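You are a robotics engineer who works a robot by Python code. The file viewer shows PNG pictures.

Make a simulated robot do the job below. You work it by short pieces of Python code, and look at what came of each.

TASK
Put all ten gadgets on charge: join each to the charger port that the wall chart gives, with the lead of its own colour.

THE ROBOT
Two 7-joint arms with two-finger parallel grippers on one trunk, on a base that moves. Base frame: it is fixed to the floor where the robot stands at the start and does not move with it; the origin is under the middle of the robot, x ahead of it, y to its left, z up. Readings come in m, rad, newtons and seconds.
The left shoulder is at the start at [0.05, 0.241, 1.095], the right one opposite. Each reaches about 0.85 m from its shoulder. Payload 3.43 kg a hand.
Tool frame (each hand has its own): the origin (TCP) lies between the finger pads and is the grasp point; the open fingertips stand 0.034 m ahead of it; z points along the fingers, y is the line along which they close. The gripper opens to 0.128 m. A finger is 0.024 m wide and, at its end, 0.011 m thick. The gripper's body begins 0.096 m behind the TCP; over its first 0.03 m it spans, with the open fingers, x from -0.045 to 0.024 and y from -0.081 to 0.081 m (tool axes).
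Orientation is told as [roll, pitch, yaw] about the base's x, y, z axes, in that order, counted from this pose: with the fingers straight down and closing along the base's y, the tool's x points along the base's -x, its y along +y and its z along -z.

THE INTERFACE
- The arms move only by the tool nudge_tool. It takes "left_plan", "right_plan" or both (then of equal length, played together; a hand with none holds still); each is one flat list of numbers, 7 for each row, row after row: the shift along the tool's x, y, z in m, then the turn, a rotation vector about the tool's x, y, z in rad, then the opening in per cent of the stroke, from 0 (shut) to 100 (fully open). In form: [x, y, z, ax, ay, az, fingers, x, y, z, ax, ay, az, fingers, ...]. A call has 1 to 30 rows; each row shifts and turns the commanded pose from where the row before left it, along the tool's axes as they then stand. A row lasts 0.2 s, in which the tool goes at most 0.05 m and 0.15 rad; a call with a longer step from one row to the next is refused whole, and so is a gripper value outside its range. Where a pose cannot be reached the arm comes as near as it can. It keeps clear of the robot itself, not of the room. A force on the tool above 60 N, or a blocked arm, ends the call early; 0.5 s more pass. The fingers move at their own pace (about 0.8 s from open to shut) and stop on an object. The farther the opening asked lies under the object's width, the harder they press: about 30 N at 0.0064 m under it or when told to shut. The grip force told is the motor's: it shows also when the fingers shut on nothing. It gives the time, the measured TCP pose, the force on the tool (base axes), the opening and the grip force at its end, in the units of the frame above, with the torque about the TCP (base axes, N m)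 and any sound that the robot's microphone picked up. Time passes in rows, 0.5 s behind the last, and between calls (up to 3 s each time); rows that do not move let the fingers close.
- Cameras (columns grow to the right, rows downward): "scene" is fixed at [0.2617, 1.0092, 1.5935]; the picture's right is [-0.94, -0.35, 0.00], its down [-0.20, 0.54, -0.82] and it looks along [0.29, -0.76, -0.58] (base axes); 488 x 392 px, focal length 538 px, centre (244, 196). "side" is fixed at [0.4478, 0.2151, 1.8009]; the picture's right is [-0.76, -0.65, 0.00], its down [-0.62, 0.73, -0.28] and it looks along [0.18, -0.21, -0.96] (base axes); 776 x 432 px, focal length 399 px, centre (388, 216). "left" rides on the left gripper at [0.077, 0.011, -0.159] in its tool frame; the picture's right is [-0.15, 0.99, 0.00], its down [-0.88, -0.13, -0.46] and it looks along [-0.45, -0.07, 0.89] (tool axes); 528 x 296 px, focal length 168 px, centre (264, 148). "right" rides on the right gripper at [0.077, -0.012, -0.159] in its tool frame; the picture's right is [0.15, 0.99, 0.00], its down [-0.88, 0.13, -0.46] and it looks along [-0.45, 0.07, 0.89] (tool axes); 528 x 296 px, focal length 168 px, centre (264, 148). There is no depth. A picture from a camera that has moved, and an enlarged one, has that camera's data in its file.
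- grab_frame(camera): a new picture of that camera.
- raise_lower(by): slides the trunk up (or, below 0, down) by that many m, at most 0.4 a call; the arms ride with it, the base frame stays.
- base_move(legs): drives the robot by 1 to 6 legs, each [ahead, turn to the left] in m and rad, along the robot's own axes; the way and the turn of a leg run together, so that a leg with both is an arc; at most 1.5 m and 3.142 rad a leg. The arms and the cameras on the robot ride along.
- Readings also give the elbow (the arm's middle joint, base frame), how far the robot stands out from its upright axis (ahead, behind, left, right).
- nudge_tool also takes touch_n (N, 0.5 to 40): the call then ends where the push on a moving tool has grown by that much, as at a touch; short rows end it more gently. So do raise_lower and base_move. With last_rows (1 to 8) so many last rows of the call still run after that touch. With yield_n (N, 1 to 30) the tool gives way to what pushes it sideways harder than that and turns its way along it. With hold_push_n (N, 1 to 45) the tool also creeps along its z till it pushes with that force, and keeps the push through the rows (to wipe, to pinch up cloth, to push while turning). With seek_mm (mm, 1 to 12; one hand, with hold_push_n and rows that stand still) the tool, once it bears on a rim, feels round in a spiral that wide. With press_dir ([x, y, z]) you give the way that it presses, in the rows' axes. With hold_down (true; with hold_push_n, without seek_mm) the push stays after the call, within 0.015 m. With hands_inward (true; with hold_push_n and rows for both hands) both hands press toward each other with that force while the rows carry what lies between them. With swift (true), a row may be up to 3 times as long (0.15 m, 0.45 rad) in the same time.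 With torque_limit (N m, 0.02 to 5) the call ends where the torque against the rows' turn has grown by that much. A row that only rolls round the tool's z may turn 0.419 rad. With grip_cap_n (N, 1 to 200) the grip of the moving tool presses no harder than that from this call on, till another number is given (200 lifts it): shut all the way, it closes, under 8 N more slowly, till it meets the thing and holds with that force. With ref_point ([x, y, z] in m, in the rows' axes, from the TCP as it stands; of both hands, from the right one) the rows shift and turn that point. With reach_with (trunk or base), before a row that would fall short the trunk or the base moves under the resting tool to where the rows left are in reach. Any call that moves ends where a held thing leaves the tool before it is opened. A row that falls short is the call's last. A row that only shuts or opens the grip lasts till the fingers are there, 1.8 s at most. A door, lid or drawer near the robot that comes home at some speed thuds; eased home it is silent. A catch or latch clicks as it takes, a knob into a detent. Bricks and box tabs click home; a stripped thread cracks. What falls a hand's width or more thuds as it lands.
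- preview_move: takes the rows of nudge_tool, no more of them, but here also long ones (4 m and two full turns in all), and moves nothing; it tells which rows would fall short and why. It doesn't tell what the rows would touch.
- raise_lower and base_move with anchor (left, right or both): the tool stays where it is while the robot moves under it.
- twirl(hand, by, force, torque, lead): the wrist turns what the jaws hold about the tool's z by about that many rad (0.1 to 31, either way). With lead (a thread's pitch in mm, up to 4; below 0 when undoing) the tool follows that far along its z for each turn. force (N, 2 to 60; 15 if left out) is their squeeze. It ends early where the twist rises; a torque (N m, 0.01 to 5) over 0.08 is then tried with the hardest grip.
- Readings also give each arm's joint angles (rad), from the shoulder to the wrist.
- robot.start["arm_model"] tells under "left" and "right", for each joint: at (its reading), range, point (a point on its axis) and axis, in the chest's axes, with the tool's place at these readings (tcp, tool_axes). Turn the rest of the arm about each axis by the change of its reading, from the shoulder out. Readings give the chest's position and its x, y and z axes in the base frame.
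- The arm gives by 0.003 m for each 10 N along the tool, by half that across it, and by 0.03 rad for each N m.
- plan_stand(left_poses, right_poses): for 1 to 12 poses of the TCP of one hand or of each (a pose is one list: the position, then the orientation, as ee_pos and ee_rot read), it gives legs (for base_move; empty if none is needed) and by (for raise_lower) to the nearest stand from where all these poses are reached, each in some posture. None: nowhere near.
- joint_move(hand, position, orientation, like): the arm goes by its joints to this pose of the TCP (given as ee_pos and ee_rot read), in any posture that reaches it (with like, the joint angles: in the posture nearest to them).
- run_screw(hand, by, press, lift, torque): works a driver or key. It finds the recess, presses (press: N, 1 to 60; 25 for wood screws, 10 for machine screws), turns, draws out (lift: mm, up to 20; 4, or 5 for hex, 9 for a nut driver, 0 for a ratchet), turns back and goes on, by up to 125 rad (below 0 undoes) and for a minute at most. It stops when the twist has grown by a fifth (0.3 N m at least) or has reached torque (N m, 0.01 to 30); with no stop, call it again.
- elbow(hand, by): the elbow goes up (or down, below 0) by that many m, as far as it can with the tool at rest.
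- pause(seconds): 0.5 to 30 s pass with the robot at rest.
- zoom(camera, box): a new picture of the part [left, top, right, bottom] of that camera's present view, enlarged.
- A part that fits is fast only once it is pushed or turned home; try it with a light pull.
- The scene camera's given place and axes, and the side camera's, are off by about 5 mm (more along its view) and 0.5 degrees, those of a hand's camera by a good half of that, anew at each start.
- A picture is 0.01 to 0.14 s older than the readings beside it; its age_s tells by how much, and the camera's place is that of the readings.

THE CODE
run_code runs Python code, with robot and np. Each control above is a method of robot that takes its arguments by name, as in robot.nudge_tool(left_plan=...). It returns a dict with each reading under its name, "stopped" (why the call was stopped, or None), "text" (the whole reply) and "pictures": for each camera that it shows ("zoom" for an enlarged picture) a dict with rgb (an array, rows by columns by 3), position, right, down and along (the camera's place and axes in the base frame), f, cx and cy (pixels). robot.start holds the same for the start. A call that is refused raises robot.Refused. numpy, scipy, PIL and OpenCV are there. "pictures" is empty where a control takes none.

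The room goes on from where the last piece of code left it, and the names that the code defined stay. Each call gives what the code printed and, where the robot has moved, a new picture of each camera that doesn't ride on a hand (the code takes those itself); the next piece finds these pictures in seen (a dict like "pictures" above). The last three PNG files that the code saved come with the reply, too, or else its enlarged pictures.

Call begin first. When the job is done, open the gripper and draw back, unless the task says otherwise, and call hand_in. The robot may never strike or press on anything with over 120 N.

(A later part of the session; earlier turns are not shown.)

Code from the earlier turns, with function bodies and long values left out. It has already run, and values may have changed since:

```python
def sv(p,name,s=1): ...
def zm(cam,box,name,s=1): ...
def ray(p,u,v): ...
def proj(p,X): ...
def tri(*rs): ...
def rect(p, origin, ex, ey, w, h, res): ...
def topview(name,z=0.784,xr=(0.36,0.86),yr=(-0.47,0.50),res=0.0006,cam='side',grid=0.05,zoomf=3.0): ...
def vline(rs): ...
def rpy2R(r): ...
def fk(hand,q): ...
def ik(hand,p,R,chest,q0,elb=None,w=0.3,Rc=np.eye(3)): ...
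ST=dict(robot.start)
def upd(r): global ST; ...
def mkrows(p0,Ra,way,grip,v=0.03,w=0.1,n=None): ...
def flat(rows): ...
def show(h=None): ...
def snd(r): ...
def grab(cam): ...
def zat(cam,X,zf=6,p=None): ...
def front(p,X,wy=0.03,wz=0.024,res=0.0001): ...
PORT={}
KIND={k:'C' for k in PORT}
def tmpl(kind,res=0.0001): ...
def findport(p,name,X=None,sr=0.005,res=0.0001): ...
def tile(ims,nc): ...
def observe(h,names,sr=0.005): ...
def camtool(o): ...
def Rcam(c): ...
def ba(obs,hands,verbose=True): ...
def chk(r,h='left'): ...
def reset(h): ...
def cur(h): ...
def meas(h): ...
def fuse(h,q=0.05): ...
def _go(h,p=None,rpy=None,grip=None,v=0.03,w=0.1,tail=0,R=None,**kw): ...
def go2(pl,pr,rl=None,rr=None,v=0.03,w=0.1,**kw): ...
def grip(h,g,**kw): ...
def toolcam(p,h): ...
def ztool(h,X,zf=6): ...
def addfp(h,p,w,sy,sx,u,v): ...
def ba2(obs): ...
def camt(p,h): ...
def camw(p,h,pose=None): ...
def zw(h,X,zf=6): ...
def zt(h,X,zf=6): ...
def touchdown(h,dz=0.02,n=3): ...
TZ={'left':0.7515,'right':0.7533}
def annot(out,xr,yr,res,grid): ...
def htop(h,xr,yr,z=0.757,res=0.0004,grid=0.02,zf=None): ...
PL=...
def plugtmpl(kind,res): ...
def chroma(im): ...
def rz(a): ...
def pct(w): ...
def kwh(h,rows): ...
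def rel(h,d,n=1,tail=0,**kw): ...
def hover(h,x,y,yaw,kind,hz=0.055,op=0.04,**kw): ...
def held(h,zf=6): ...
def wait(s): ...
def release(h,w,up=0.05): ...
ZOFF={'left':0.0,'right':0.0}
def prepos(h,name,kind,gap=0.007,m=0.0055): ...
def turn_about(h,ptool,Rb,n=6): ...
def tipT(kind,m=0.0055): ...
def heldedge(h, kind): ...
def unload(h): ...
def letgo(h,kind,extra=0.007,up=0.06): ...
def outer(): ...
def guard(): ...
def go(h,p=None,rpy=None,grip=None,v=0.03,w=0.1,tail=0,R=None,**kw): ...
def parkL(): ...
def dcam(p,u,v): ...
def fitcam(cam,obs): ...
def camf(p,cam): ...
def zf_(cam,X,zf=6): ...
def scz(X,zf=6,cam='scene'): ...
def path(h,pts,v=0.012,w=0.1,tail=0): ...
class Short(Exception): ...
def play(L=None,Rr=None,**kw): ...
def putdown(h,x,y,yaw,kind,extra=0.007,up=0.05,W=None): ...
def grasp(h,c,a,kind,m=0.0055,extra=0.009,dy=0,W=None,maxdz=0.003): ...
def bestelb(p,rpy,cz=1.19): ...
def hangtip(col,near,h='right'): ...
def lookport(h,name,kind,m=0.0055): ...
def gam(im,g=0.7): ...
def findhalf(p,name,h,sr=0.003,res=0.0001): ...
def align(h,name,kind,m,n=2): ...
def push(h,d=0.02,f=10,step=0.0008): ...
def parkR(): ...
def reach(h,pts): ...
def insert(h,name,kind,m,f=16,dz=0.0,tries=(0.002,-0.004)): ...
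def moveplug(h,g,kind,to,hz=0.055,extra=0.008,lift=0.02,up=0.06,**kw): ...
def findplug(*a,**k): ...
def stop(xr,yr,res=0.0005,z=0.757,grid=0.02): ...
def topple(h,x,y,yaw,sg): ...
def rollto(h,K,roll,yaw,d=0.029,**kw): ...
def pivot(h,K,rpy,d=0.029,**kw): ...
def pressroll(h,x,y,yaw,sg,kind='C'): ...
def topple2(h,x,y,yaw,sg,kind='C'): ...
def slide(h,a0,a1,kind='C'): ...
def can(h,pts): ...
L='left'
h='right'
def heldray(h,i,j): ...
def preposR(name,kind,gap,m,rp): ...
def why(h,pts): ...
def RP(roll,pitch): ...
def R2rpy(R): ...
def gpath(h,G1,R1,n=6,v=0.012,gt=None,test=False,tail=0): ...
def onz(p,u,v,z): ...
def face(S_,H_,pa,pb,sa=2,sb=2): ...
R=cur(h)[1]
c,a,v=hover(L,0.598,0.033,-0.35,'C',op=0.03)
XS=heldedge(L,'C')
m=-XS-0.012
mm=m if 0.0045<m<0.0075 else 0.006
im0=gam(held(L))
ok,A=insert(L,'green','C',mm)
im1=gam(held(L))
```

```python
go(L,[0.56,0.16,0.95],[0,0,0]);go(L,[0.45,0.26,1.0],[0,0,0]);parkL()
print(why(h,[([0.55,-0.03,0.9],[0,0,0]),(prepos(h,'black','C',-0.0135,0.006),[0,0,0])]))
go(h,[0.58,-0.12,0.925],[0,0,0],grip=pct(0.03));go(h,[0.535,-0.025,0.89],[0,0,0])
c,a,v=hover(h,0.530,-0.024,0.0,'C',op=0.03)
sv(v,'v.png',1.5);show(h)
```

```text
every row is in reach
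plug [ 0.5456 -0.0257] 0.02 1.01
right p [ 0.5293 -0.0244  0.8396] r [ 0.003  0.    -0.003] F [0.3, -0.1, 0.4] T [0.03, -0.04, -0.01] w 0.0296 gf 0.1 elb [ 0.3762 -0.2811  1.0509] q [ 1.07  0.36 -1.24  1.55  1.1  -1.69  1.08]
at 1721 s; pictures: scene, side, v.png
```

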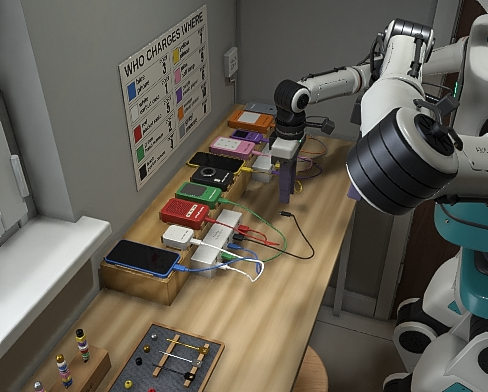

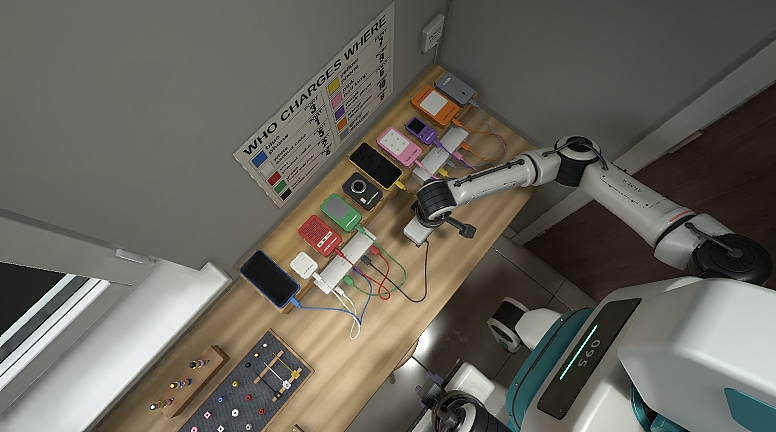

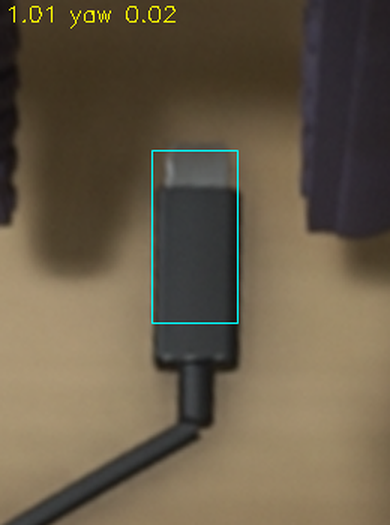

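```python
c=np.array(c)-0.0048*np.array([np.cos(a),np.sin(a)])
assert grasp(h,c,a,'C',m=0.006)
rel(h,[0,0,0.04],4)
go(h,[0.56,-0.015,0.865],[0,0,0],v=0.012,tail=1)
XS=heldedge(h,'C');m=-XS-0.012;print('m',m)
mm=m if 0.0045<m<0.0075 else 0.006
im0=gam(held(h))
go(h,prepos(h,'black','C',0.03,mm)+[0,0,0.006],[0,0,0],v=0.01,tail=1)
sv(np.hstack([im0,gam(held(h))]),'v.png');sv(scz([0.55,0.05,0.79],4),'s.png',1.8);show(h)
```

```text
grasp: touch dz -0.0017 width 0.0109 force 29.9 [0.2, -0.6, -0.2]
m 0.0057
right p [ 0.6155 -0.0033  0.8693] r [-0.002 -0.005  0.005] F [-0.9, 0.2, -0.5] T [0.02, -0.06, -0.01] w 0.0109 gf 30.5 elb [ 0.4031 -0.2119  1.0853] q [ 1.21  0.14 -1.19  1.08  1.1  -1.67  0.83]
at 1731 s; pictures: scene, side, v.png, s.png
```

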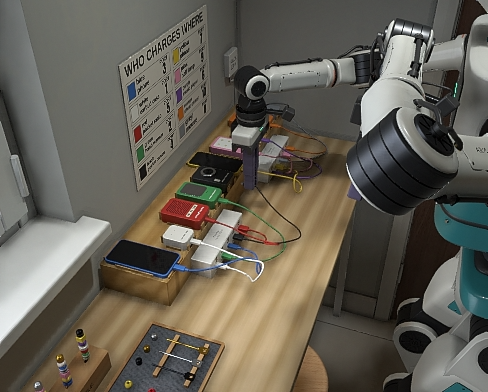

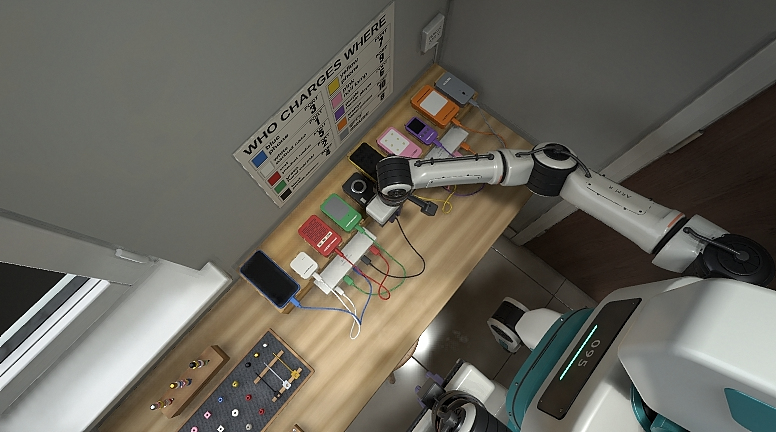

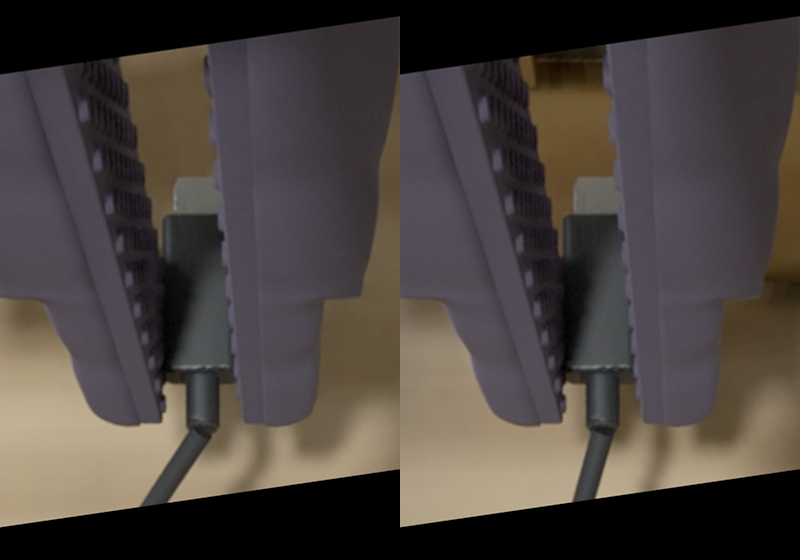

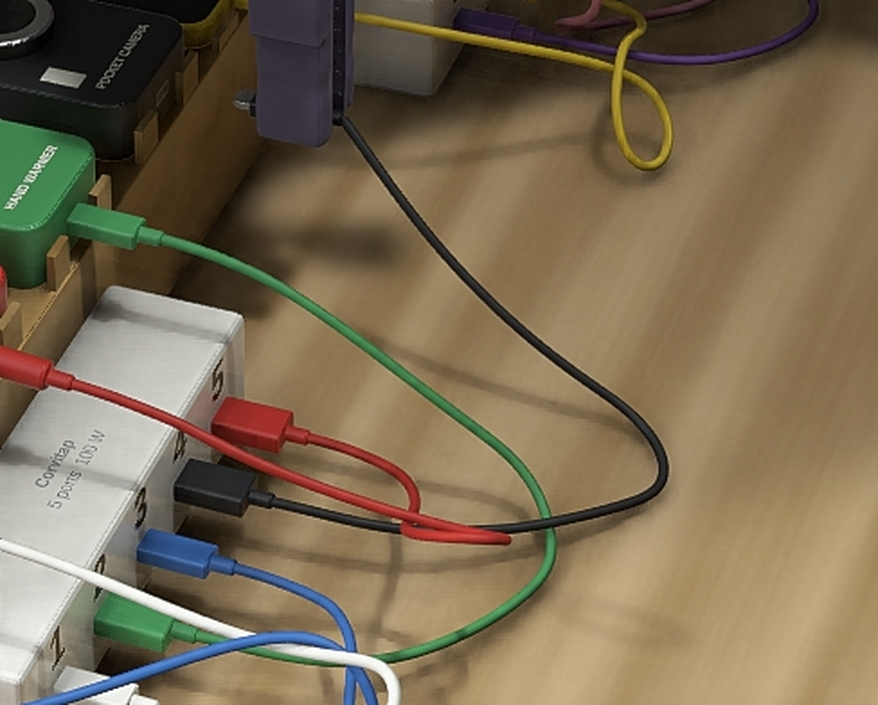

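```python
ok,A=insert(h,'black','C',mm)
im1=gam(held(h),0.55);sv(gam(A),'a.png')
if ok:
    im=letgo(h,'C',up=0.06);sv(np.hstack([im1,gam(im,0.55)]),'v.png')
else: sv(im1,'v.png')
sv(scz([0.60,0.03,0.81],5),'s.png',1.8);show(h)
```

```text
align dy 0.0007 dz -0.0028 s 0.35
align dy -0.0003 dz -0.0019 s 0.28
   heard: snap
push: went [ 0.011  -0.0007 -0.0001] F [-0.2, 0.1, 0.9] ['heard: snap'] stopped in row 21 (rig
unloaded [-0.2, 0.1, 0.9] [0.6496, -0.0034, 0.8625]
right p [ 0.6472 -0.0022  0.9239] r [ 0.     0.005 -0.002] F [0.0, 0.3, 0.4] T [0.04, 0.02, 0.0] w 0.0188 gf 0.0 elb [ 0.4128 -0.1858  1.122 ] q [ 1.33  0.06 -1.13  0.87  1.11 -1.73  0.73]
at 1742 s; pictures: scene, side, a.png, v.png, s.png
```

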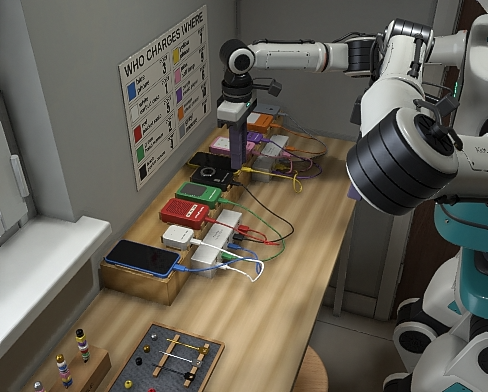

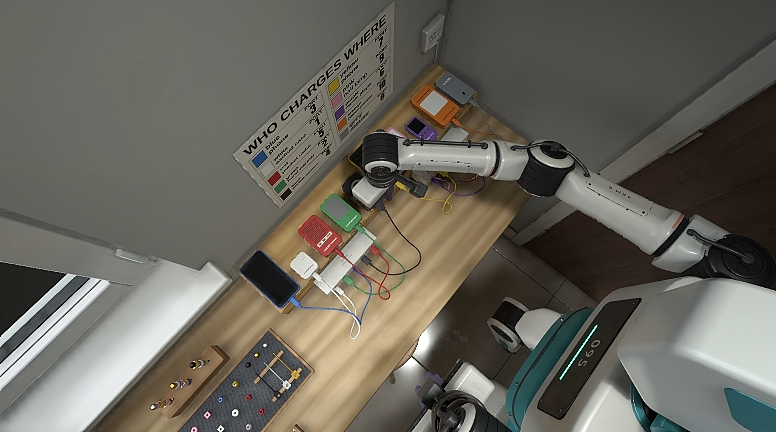

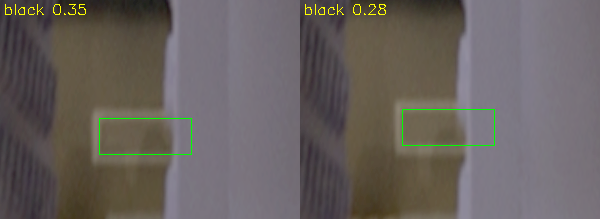

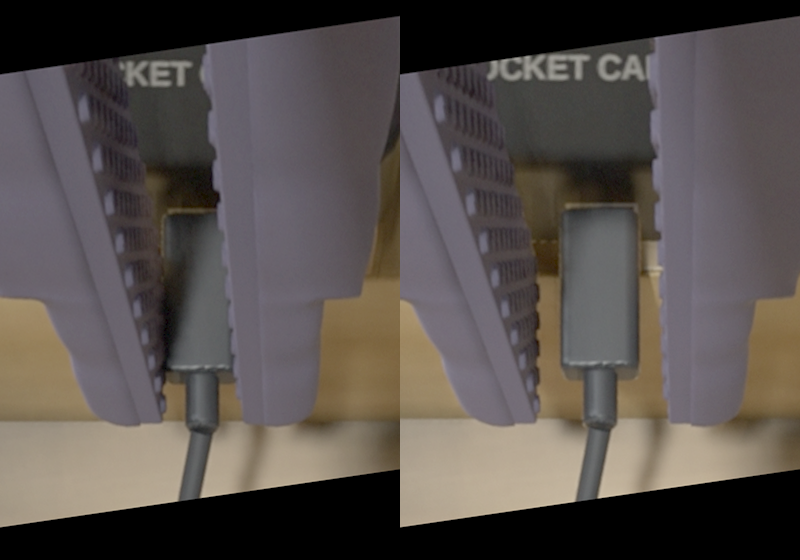

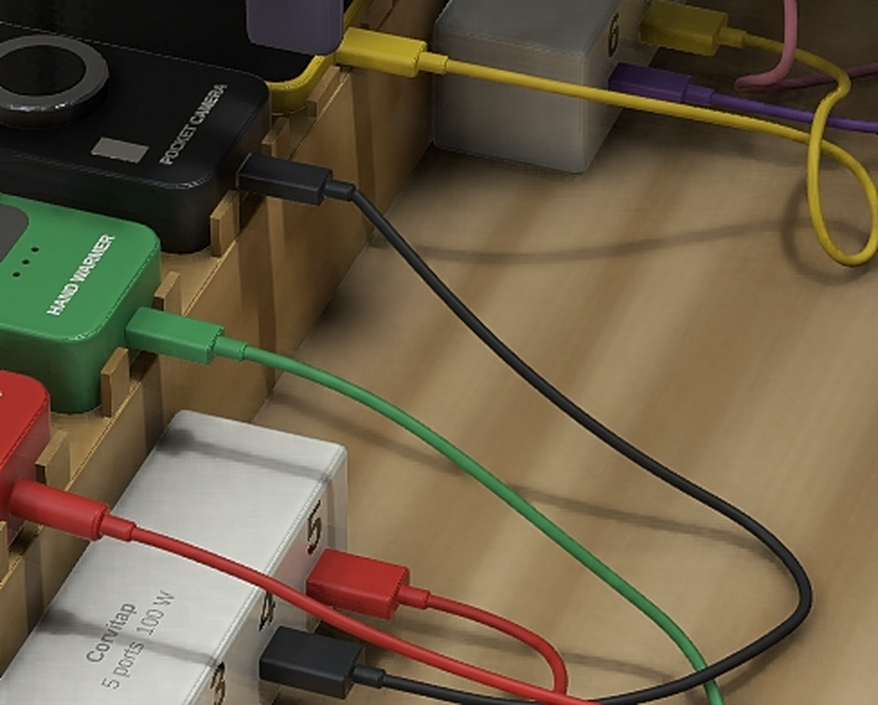

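```python
go(h,[0.6492,-0.0034,0.88],[0,0,0],v=0.012,tail=2)
r=go(h,[0.6492,-0.0034,0.8625],[0,0,0],v=0.003,touch_n=3,tail=2);assert not r['stopped']
im0=gam(held(h),0.55)
grip(h,0);print(ST['right_gripper_width'],ST['right_force'])
push(h,0.008,15)
im1=gam(held(h),0.55)
im=letgo(h,'C',up=0.06)
sv(np.hstack([im0,im1,gam(im,0.55)]),'v.png');sv(scz([0.65,0.0,0.83],6),'s.png',2);show(h)
```

```text
0.0109 [-0.8, 1.6, 1.2]
push: went [0.002  0.0012 0.0004] F [-3.8, 1.2, 1.9] [] stopped in row 10 (rig
unloaded [-0.1, 1.3, -0.2] [0.6488, -0.0034, 0.8622]
right p [ 0.647 -0.004  0.922] r [ 0.006 -0.005  0.002] F [1.1, 0.2, 0.7] T [0.0, -0.02, -0.02] w 0.0187 gf 0.1 elb [ 0.4142 -0.1901  1.1138] q [ 1.32  0.06 -1.1   0.89  1.08 -1.74  0.72]
at 1752 s; pictures: scene, side, v.png, s.png
```

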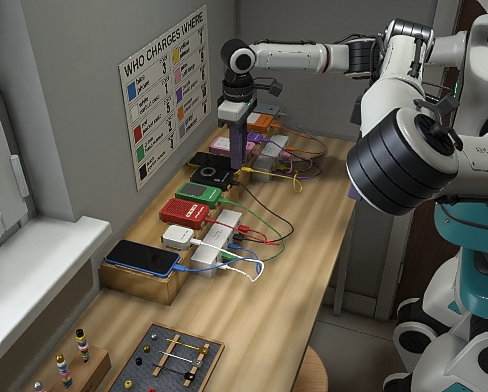

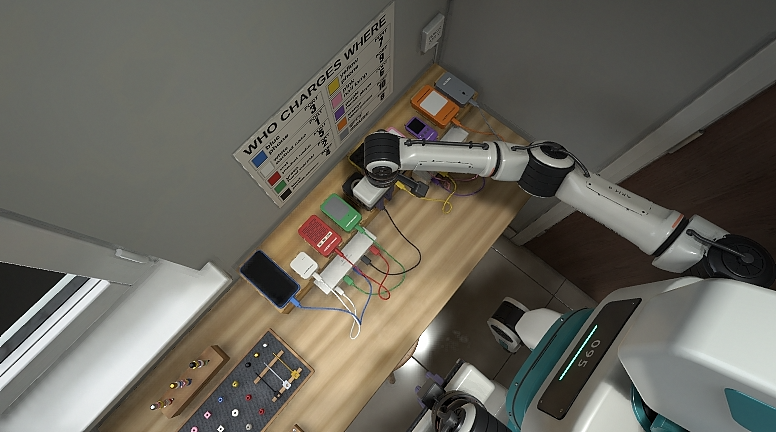

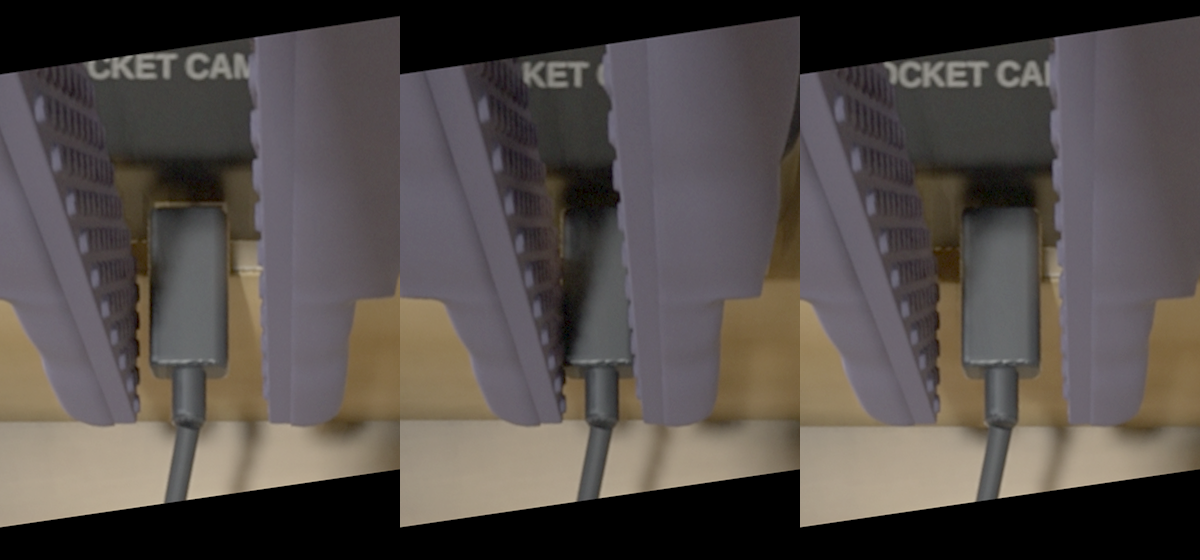

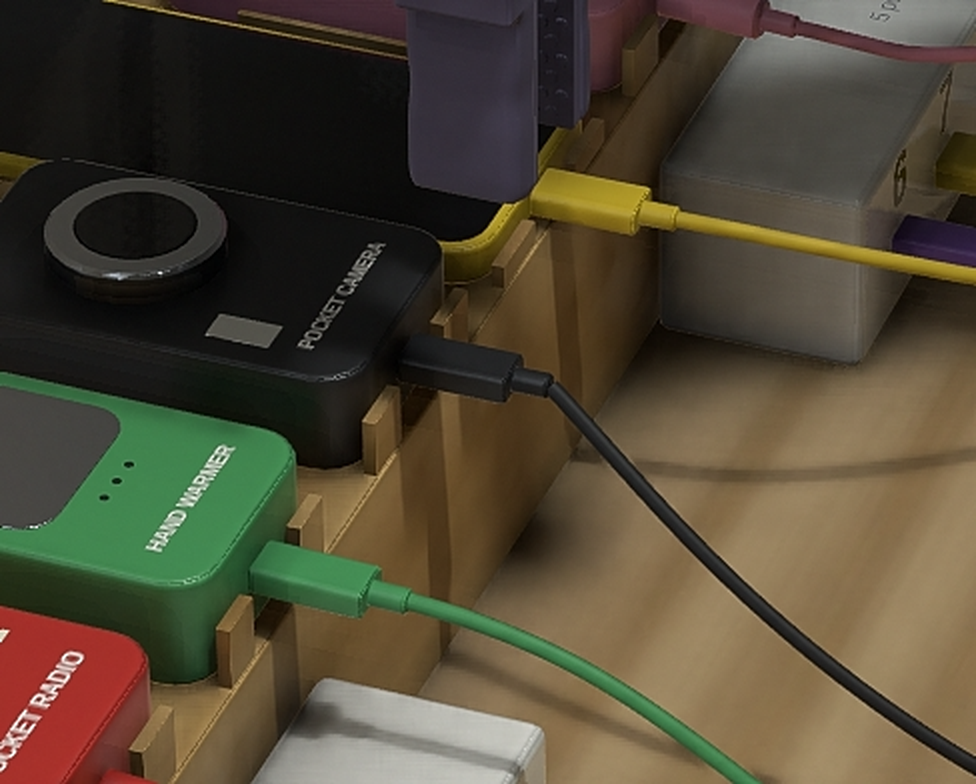

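```python
r=go('right',[0.62,-0.06,1.04],[0,0,0],v=0.03); show(r) if 'show' in globals() else None
print(ST['right_ee_pos'],ST['right_elbow'])
sv(stop([0.37,0.72],[-0.46,0.38],0.0006,grid=0),'top.png')
```

```text
Traceback (most recent call last):
  File "code206", line 1, in <module>
    r=go('right',[0.62,-0.06,1.04],[0,0,0],v=0.03); show(r) if 'show' in globals() else None
                                                    ~~~~^^^
  File "code11", line 20, in show
    print(h,'p',np.array(ST[h+'_ee_pos']),'r',np.array(ST[h+'_ee_rot']),'F',ST[h+'_force'],'T',ST[h+'_wrist_torque'],'w',ST[h+'_gripper_width'],'gf',ST[h+'_grip_force'],'elb',np.array(ST[h+'_elbow']),'q',np.round(ST[h+'_joint angles'],2))
                            ~^~~~~~~~~~
TypeError: unsupported operand type(s) for +: 'dict' and 'str'
at 1754 s; pictures: scene, side
```

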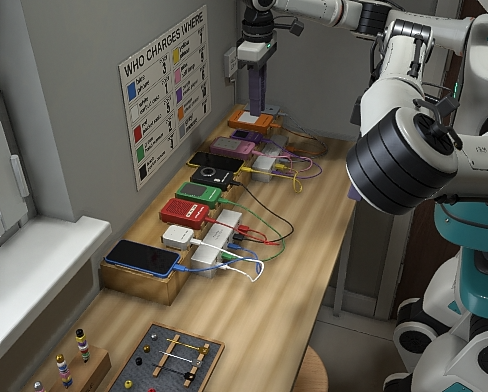

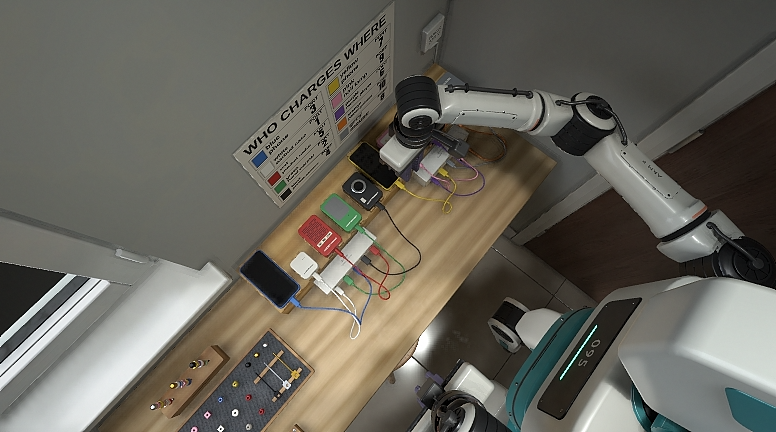

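```python
print(ST['right_ee_pos'],ST['right_elbow'])
sv(stop([0.48,0.72],[-0.05,0.36],0.0003,grid=0),'top.png')
sv(scz(PORT['P3']+[0.0,0,0.02],5),'a.png',2.5)
p=robot.zoom(camera='scene',box=[110,0,220,195])['pictures']['zoom']; sv(p,'b.png',2)
```

```text
[0.6218, -0.0603, 1.0406] [0.412, -0.2562, 1.1874]
at 1754 s; pictures: top.png, a.png, b.png
```

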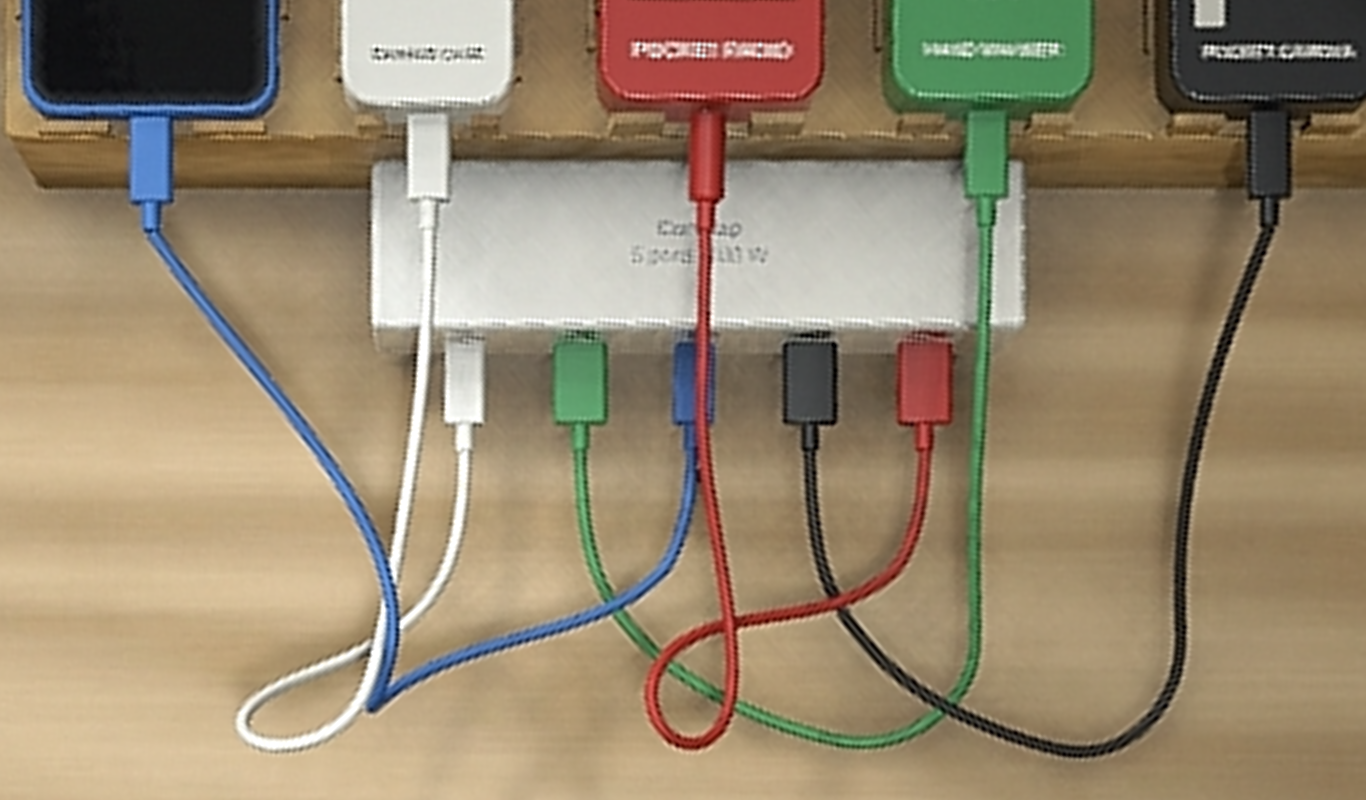

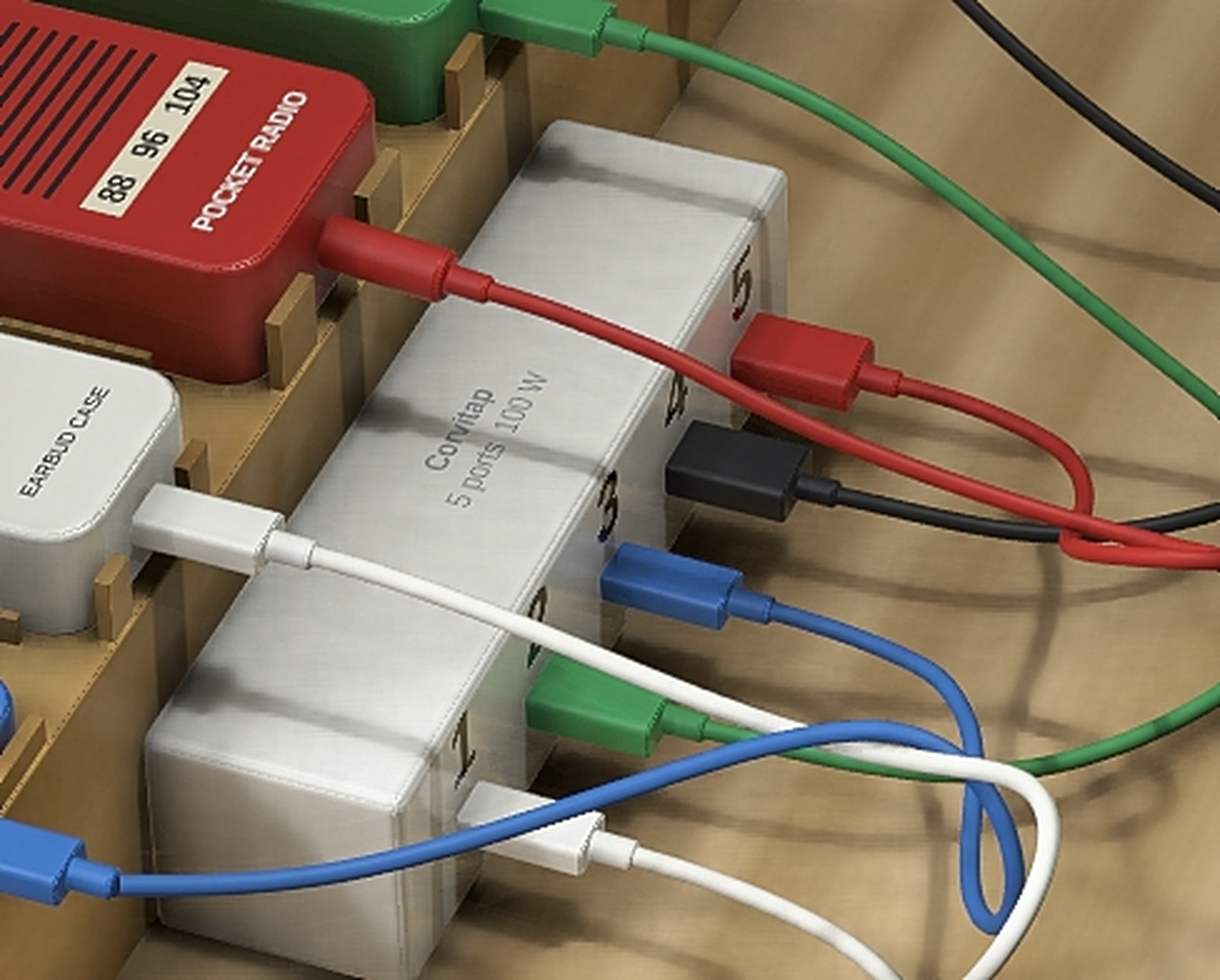

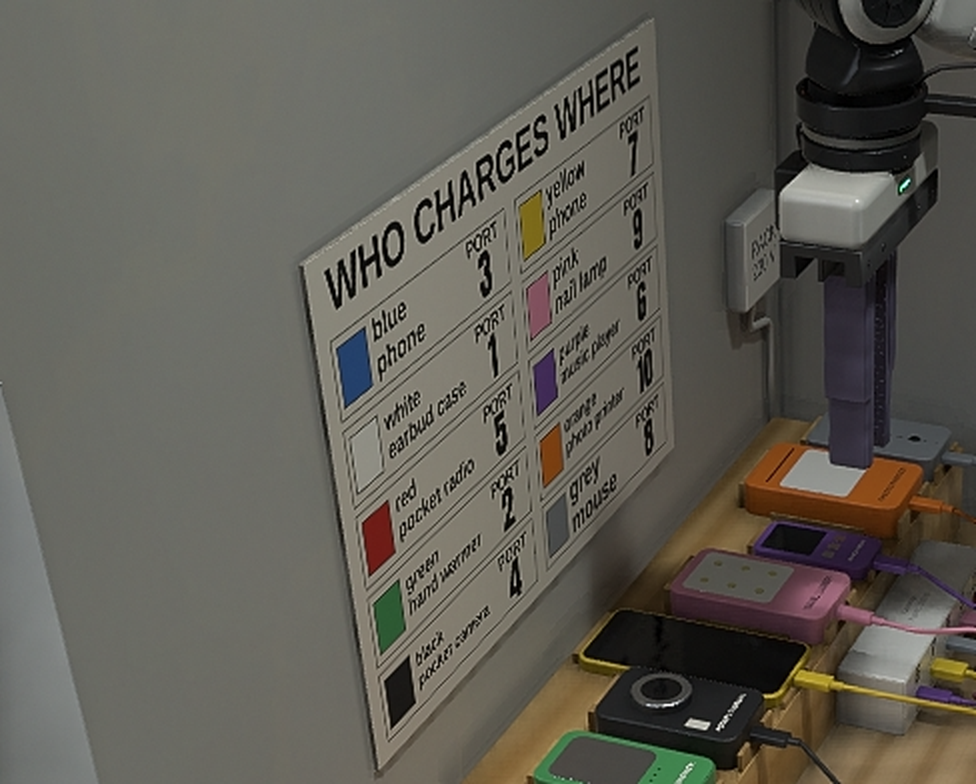

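```python
sv(scz(PORT['P8']+[0.0,0,0.0],6),'a.png',2.5)
sv(scz(PORT['purple']+[0.0,0,0.0],6),'b.png',2.5)
sv(scz(PORT['black']+[0.0,0,0.0],6),'c.png',2.5)
```

```text
at 1754 s; pictures: a.png, b.png, c.png
```

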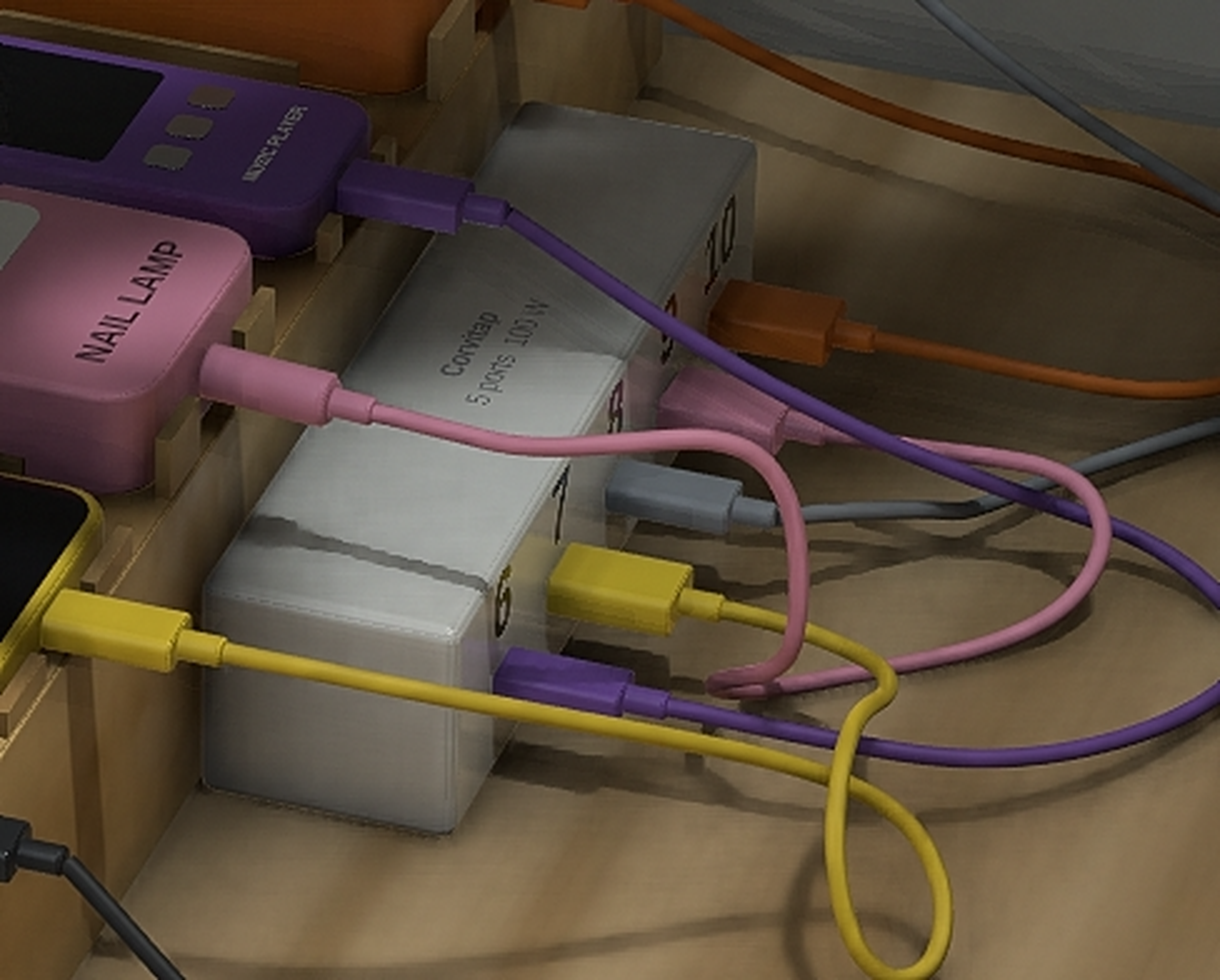

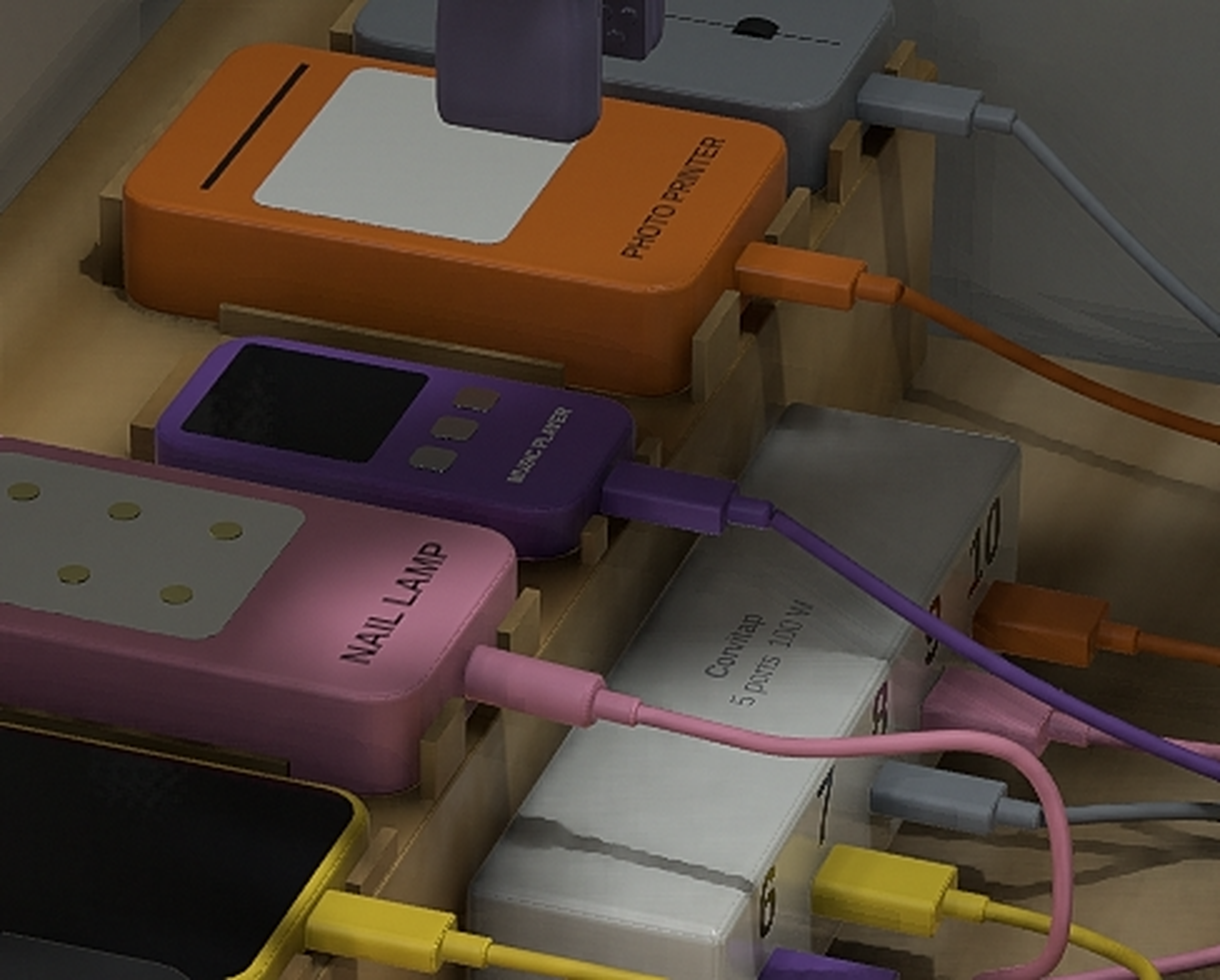

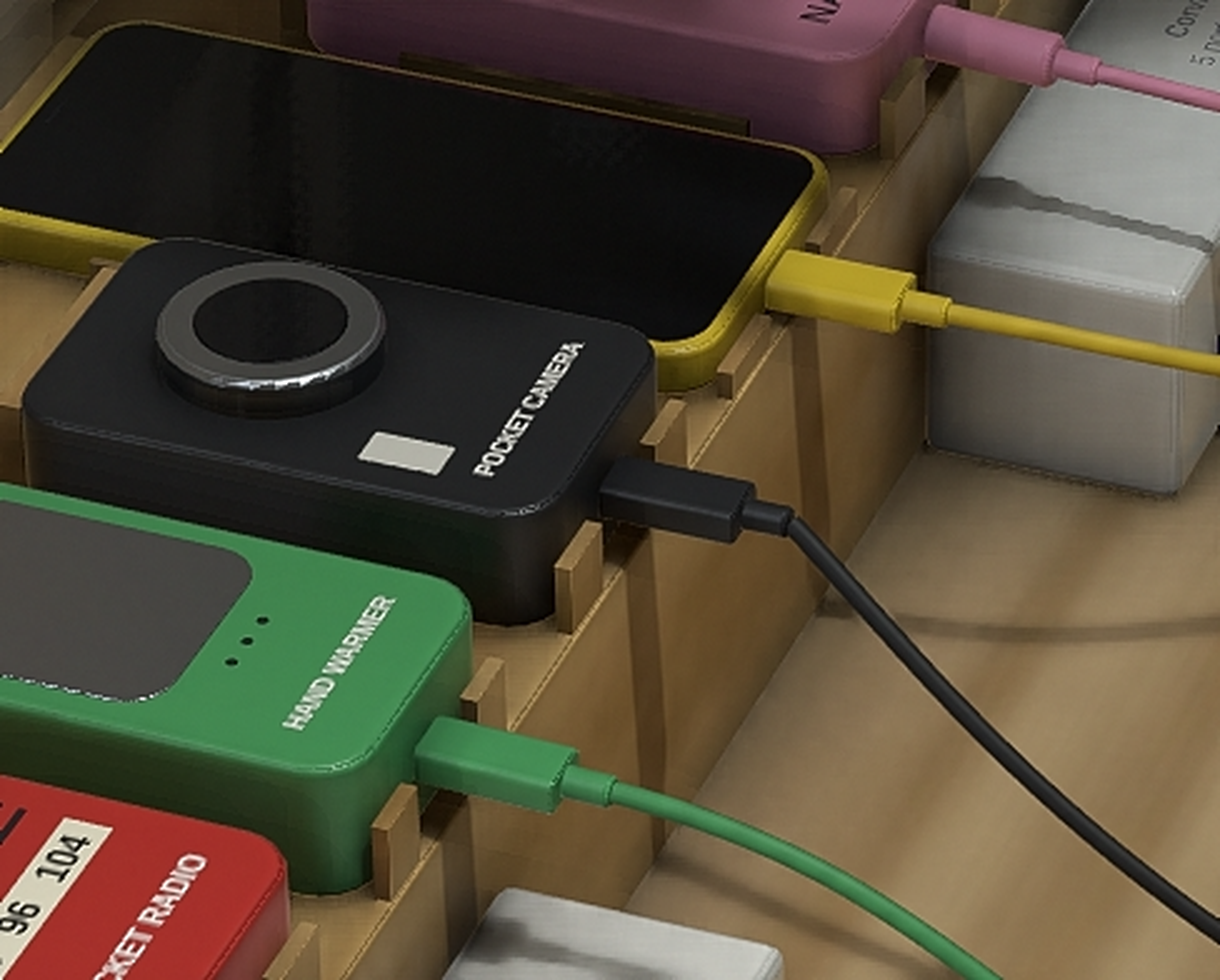

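```python
grip('right',100); grip('left',100)
print(ST['right_gripper_width'],ST['left_gripper_width'],ST['right_force'],ST['left_force'],ST['left_ee_pos'])
```

```text
0.1278 0.1278 [0.4, 0.0, 0.8] [-0.1, 0.3, 0.1] [0.3304, 0.2399, 1.0816]
at 1757 s; pictures: scene, side
```

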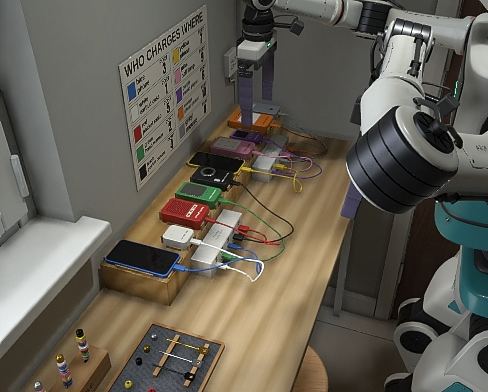

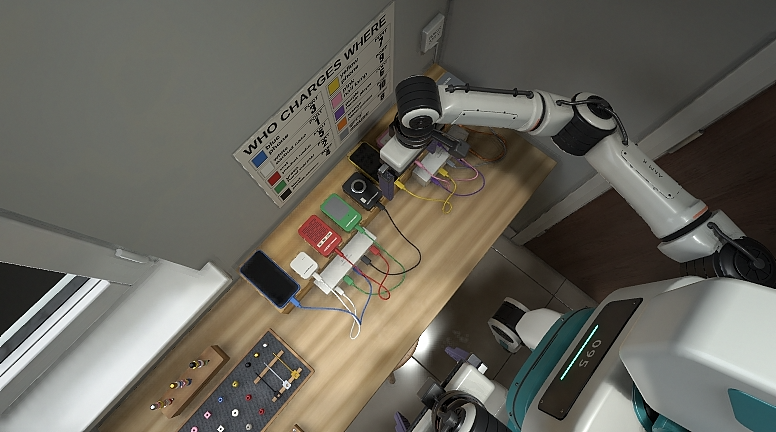

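```python
r=go('right',[0.64,-0.17,0.99],[0,0,0],v=0.03,tail=2); print(r['stopped'],ST['right_ee_pos'],ST['right_elbow'])
sv(gam(zw('right',PORT['pink'],6)['rgb']) ,'a.png',2.2)
sv(gam(zw('right',PORT['P8']+[-0.01,0,0],4)['rgb']) ,'b.png',2.2)
sv(scz(PORT['blue']+[0.0,-0.02,0.0],6),'c.png',2)
```

```text
None [0.6397, -0.169, 0.9906] [0.3878, -0.3216, 1.1673]
at 1760 s; pictures: scene, side, a.png, b.png, c.png
```

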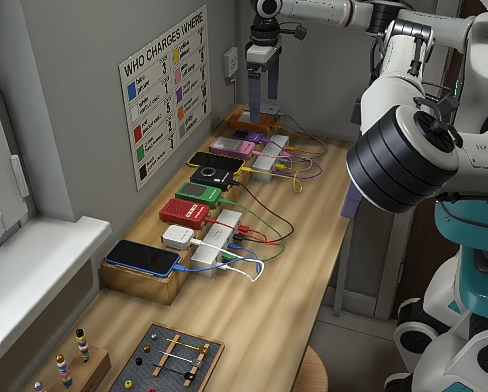

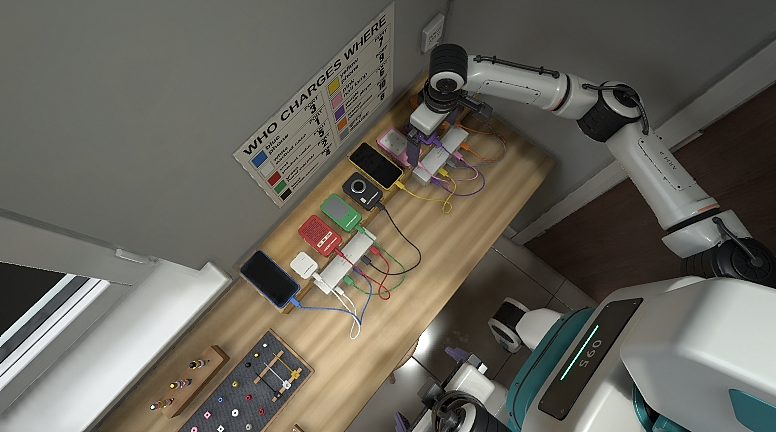

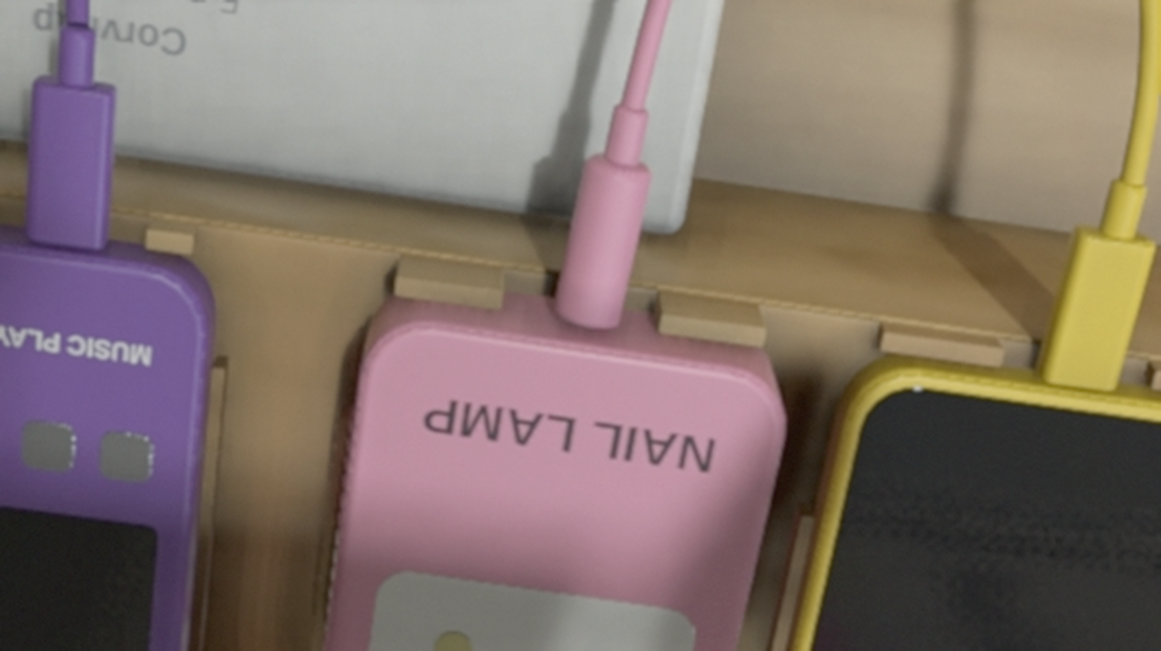

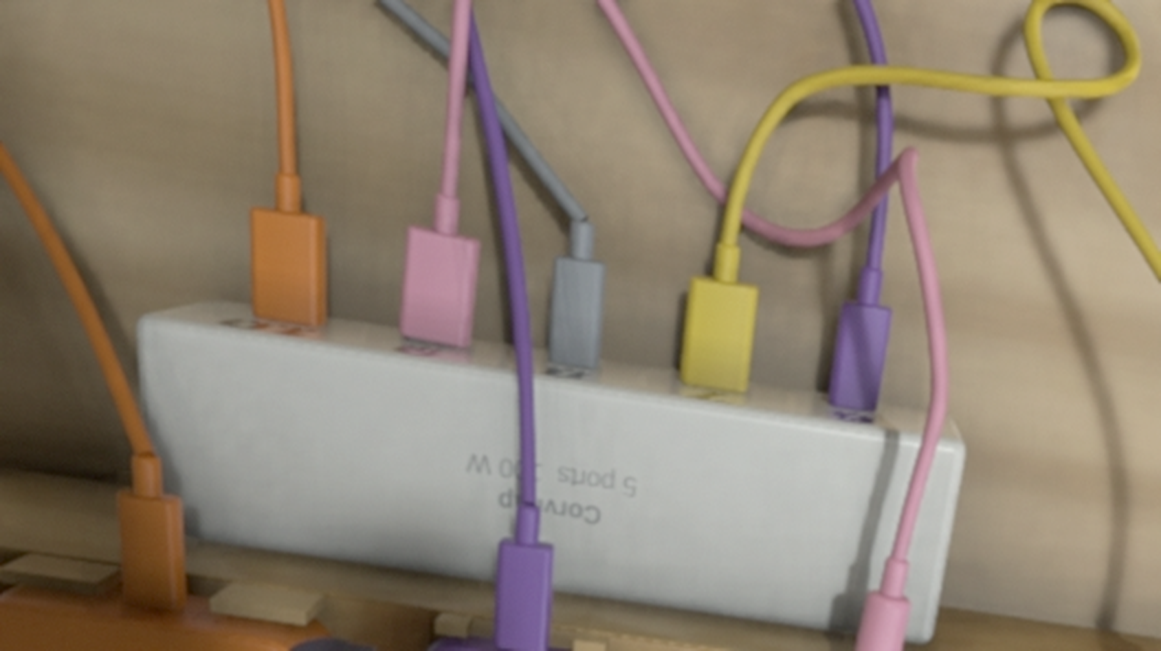

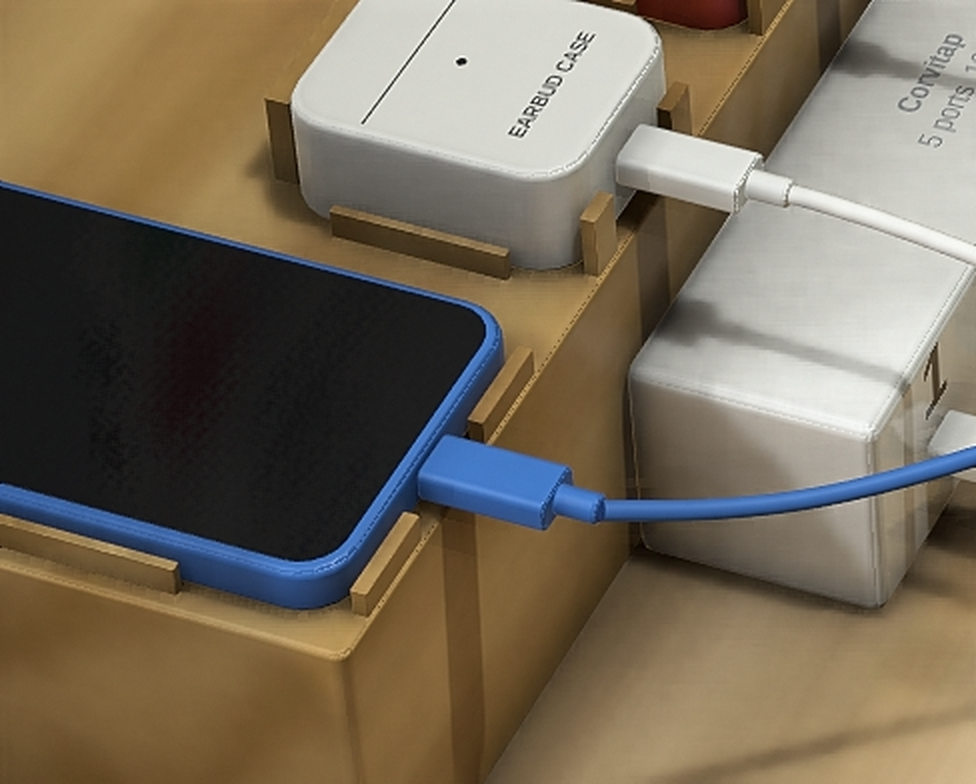

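```python
print(PL,KIND,ZOFF,TZ)
print(prepos('right','pink',KIND['pink'],gap=-0.009))
sv(gam(htop('right',[0.60,0.69],[-0.25,-0.07],z=0.8305,res=0.00015,grid=0.01)),'a.png')
```

```text
{'C': {'L': 0.023, 'W': 0.0115, 'H': 0.0062, 'sl': 0.006, 'sw': 0.0083}, 'A': {'L': 0.024, 'W': 0.016, 'H': 0.008, 'sl': 0.0085, 'sw': 0.012}, 'B': {'L': 0.024, 'W': 0.0095, 'H': 0.0095, 'sl': 0.009, 'sw': 0.0055}} {'P1': 'C', 'P2': 'A', 'P3': 'C', 'P4': 'A', 'P5': 'A', 'P6': 'C', 'P7': 'A', 'P8': 'C', 'P9': 'A', 'P10': 'A', 'blue': 'C', 'white': 'C', 'red': 'B', 'green': 'C', 'black': 'C', 'yellow': 'C', 'pink': 'B', 'purple': 'C', 'orange': 'C', 'grey': 'C'} {'left': 0.0, 'right': 0.0} {'left': 0.751, 'right': 0.7512}
[ 0.6513 -0.159   0.8601]
at 1760 s; pictures: a.png
```

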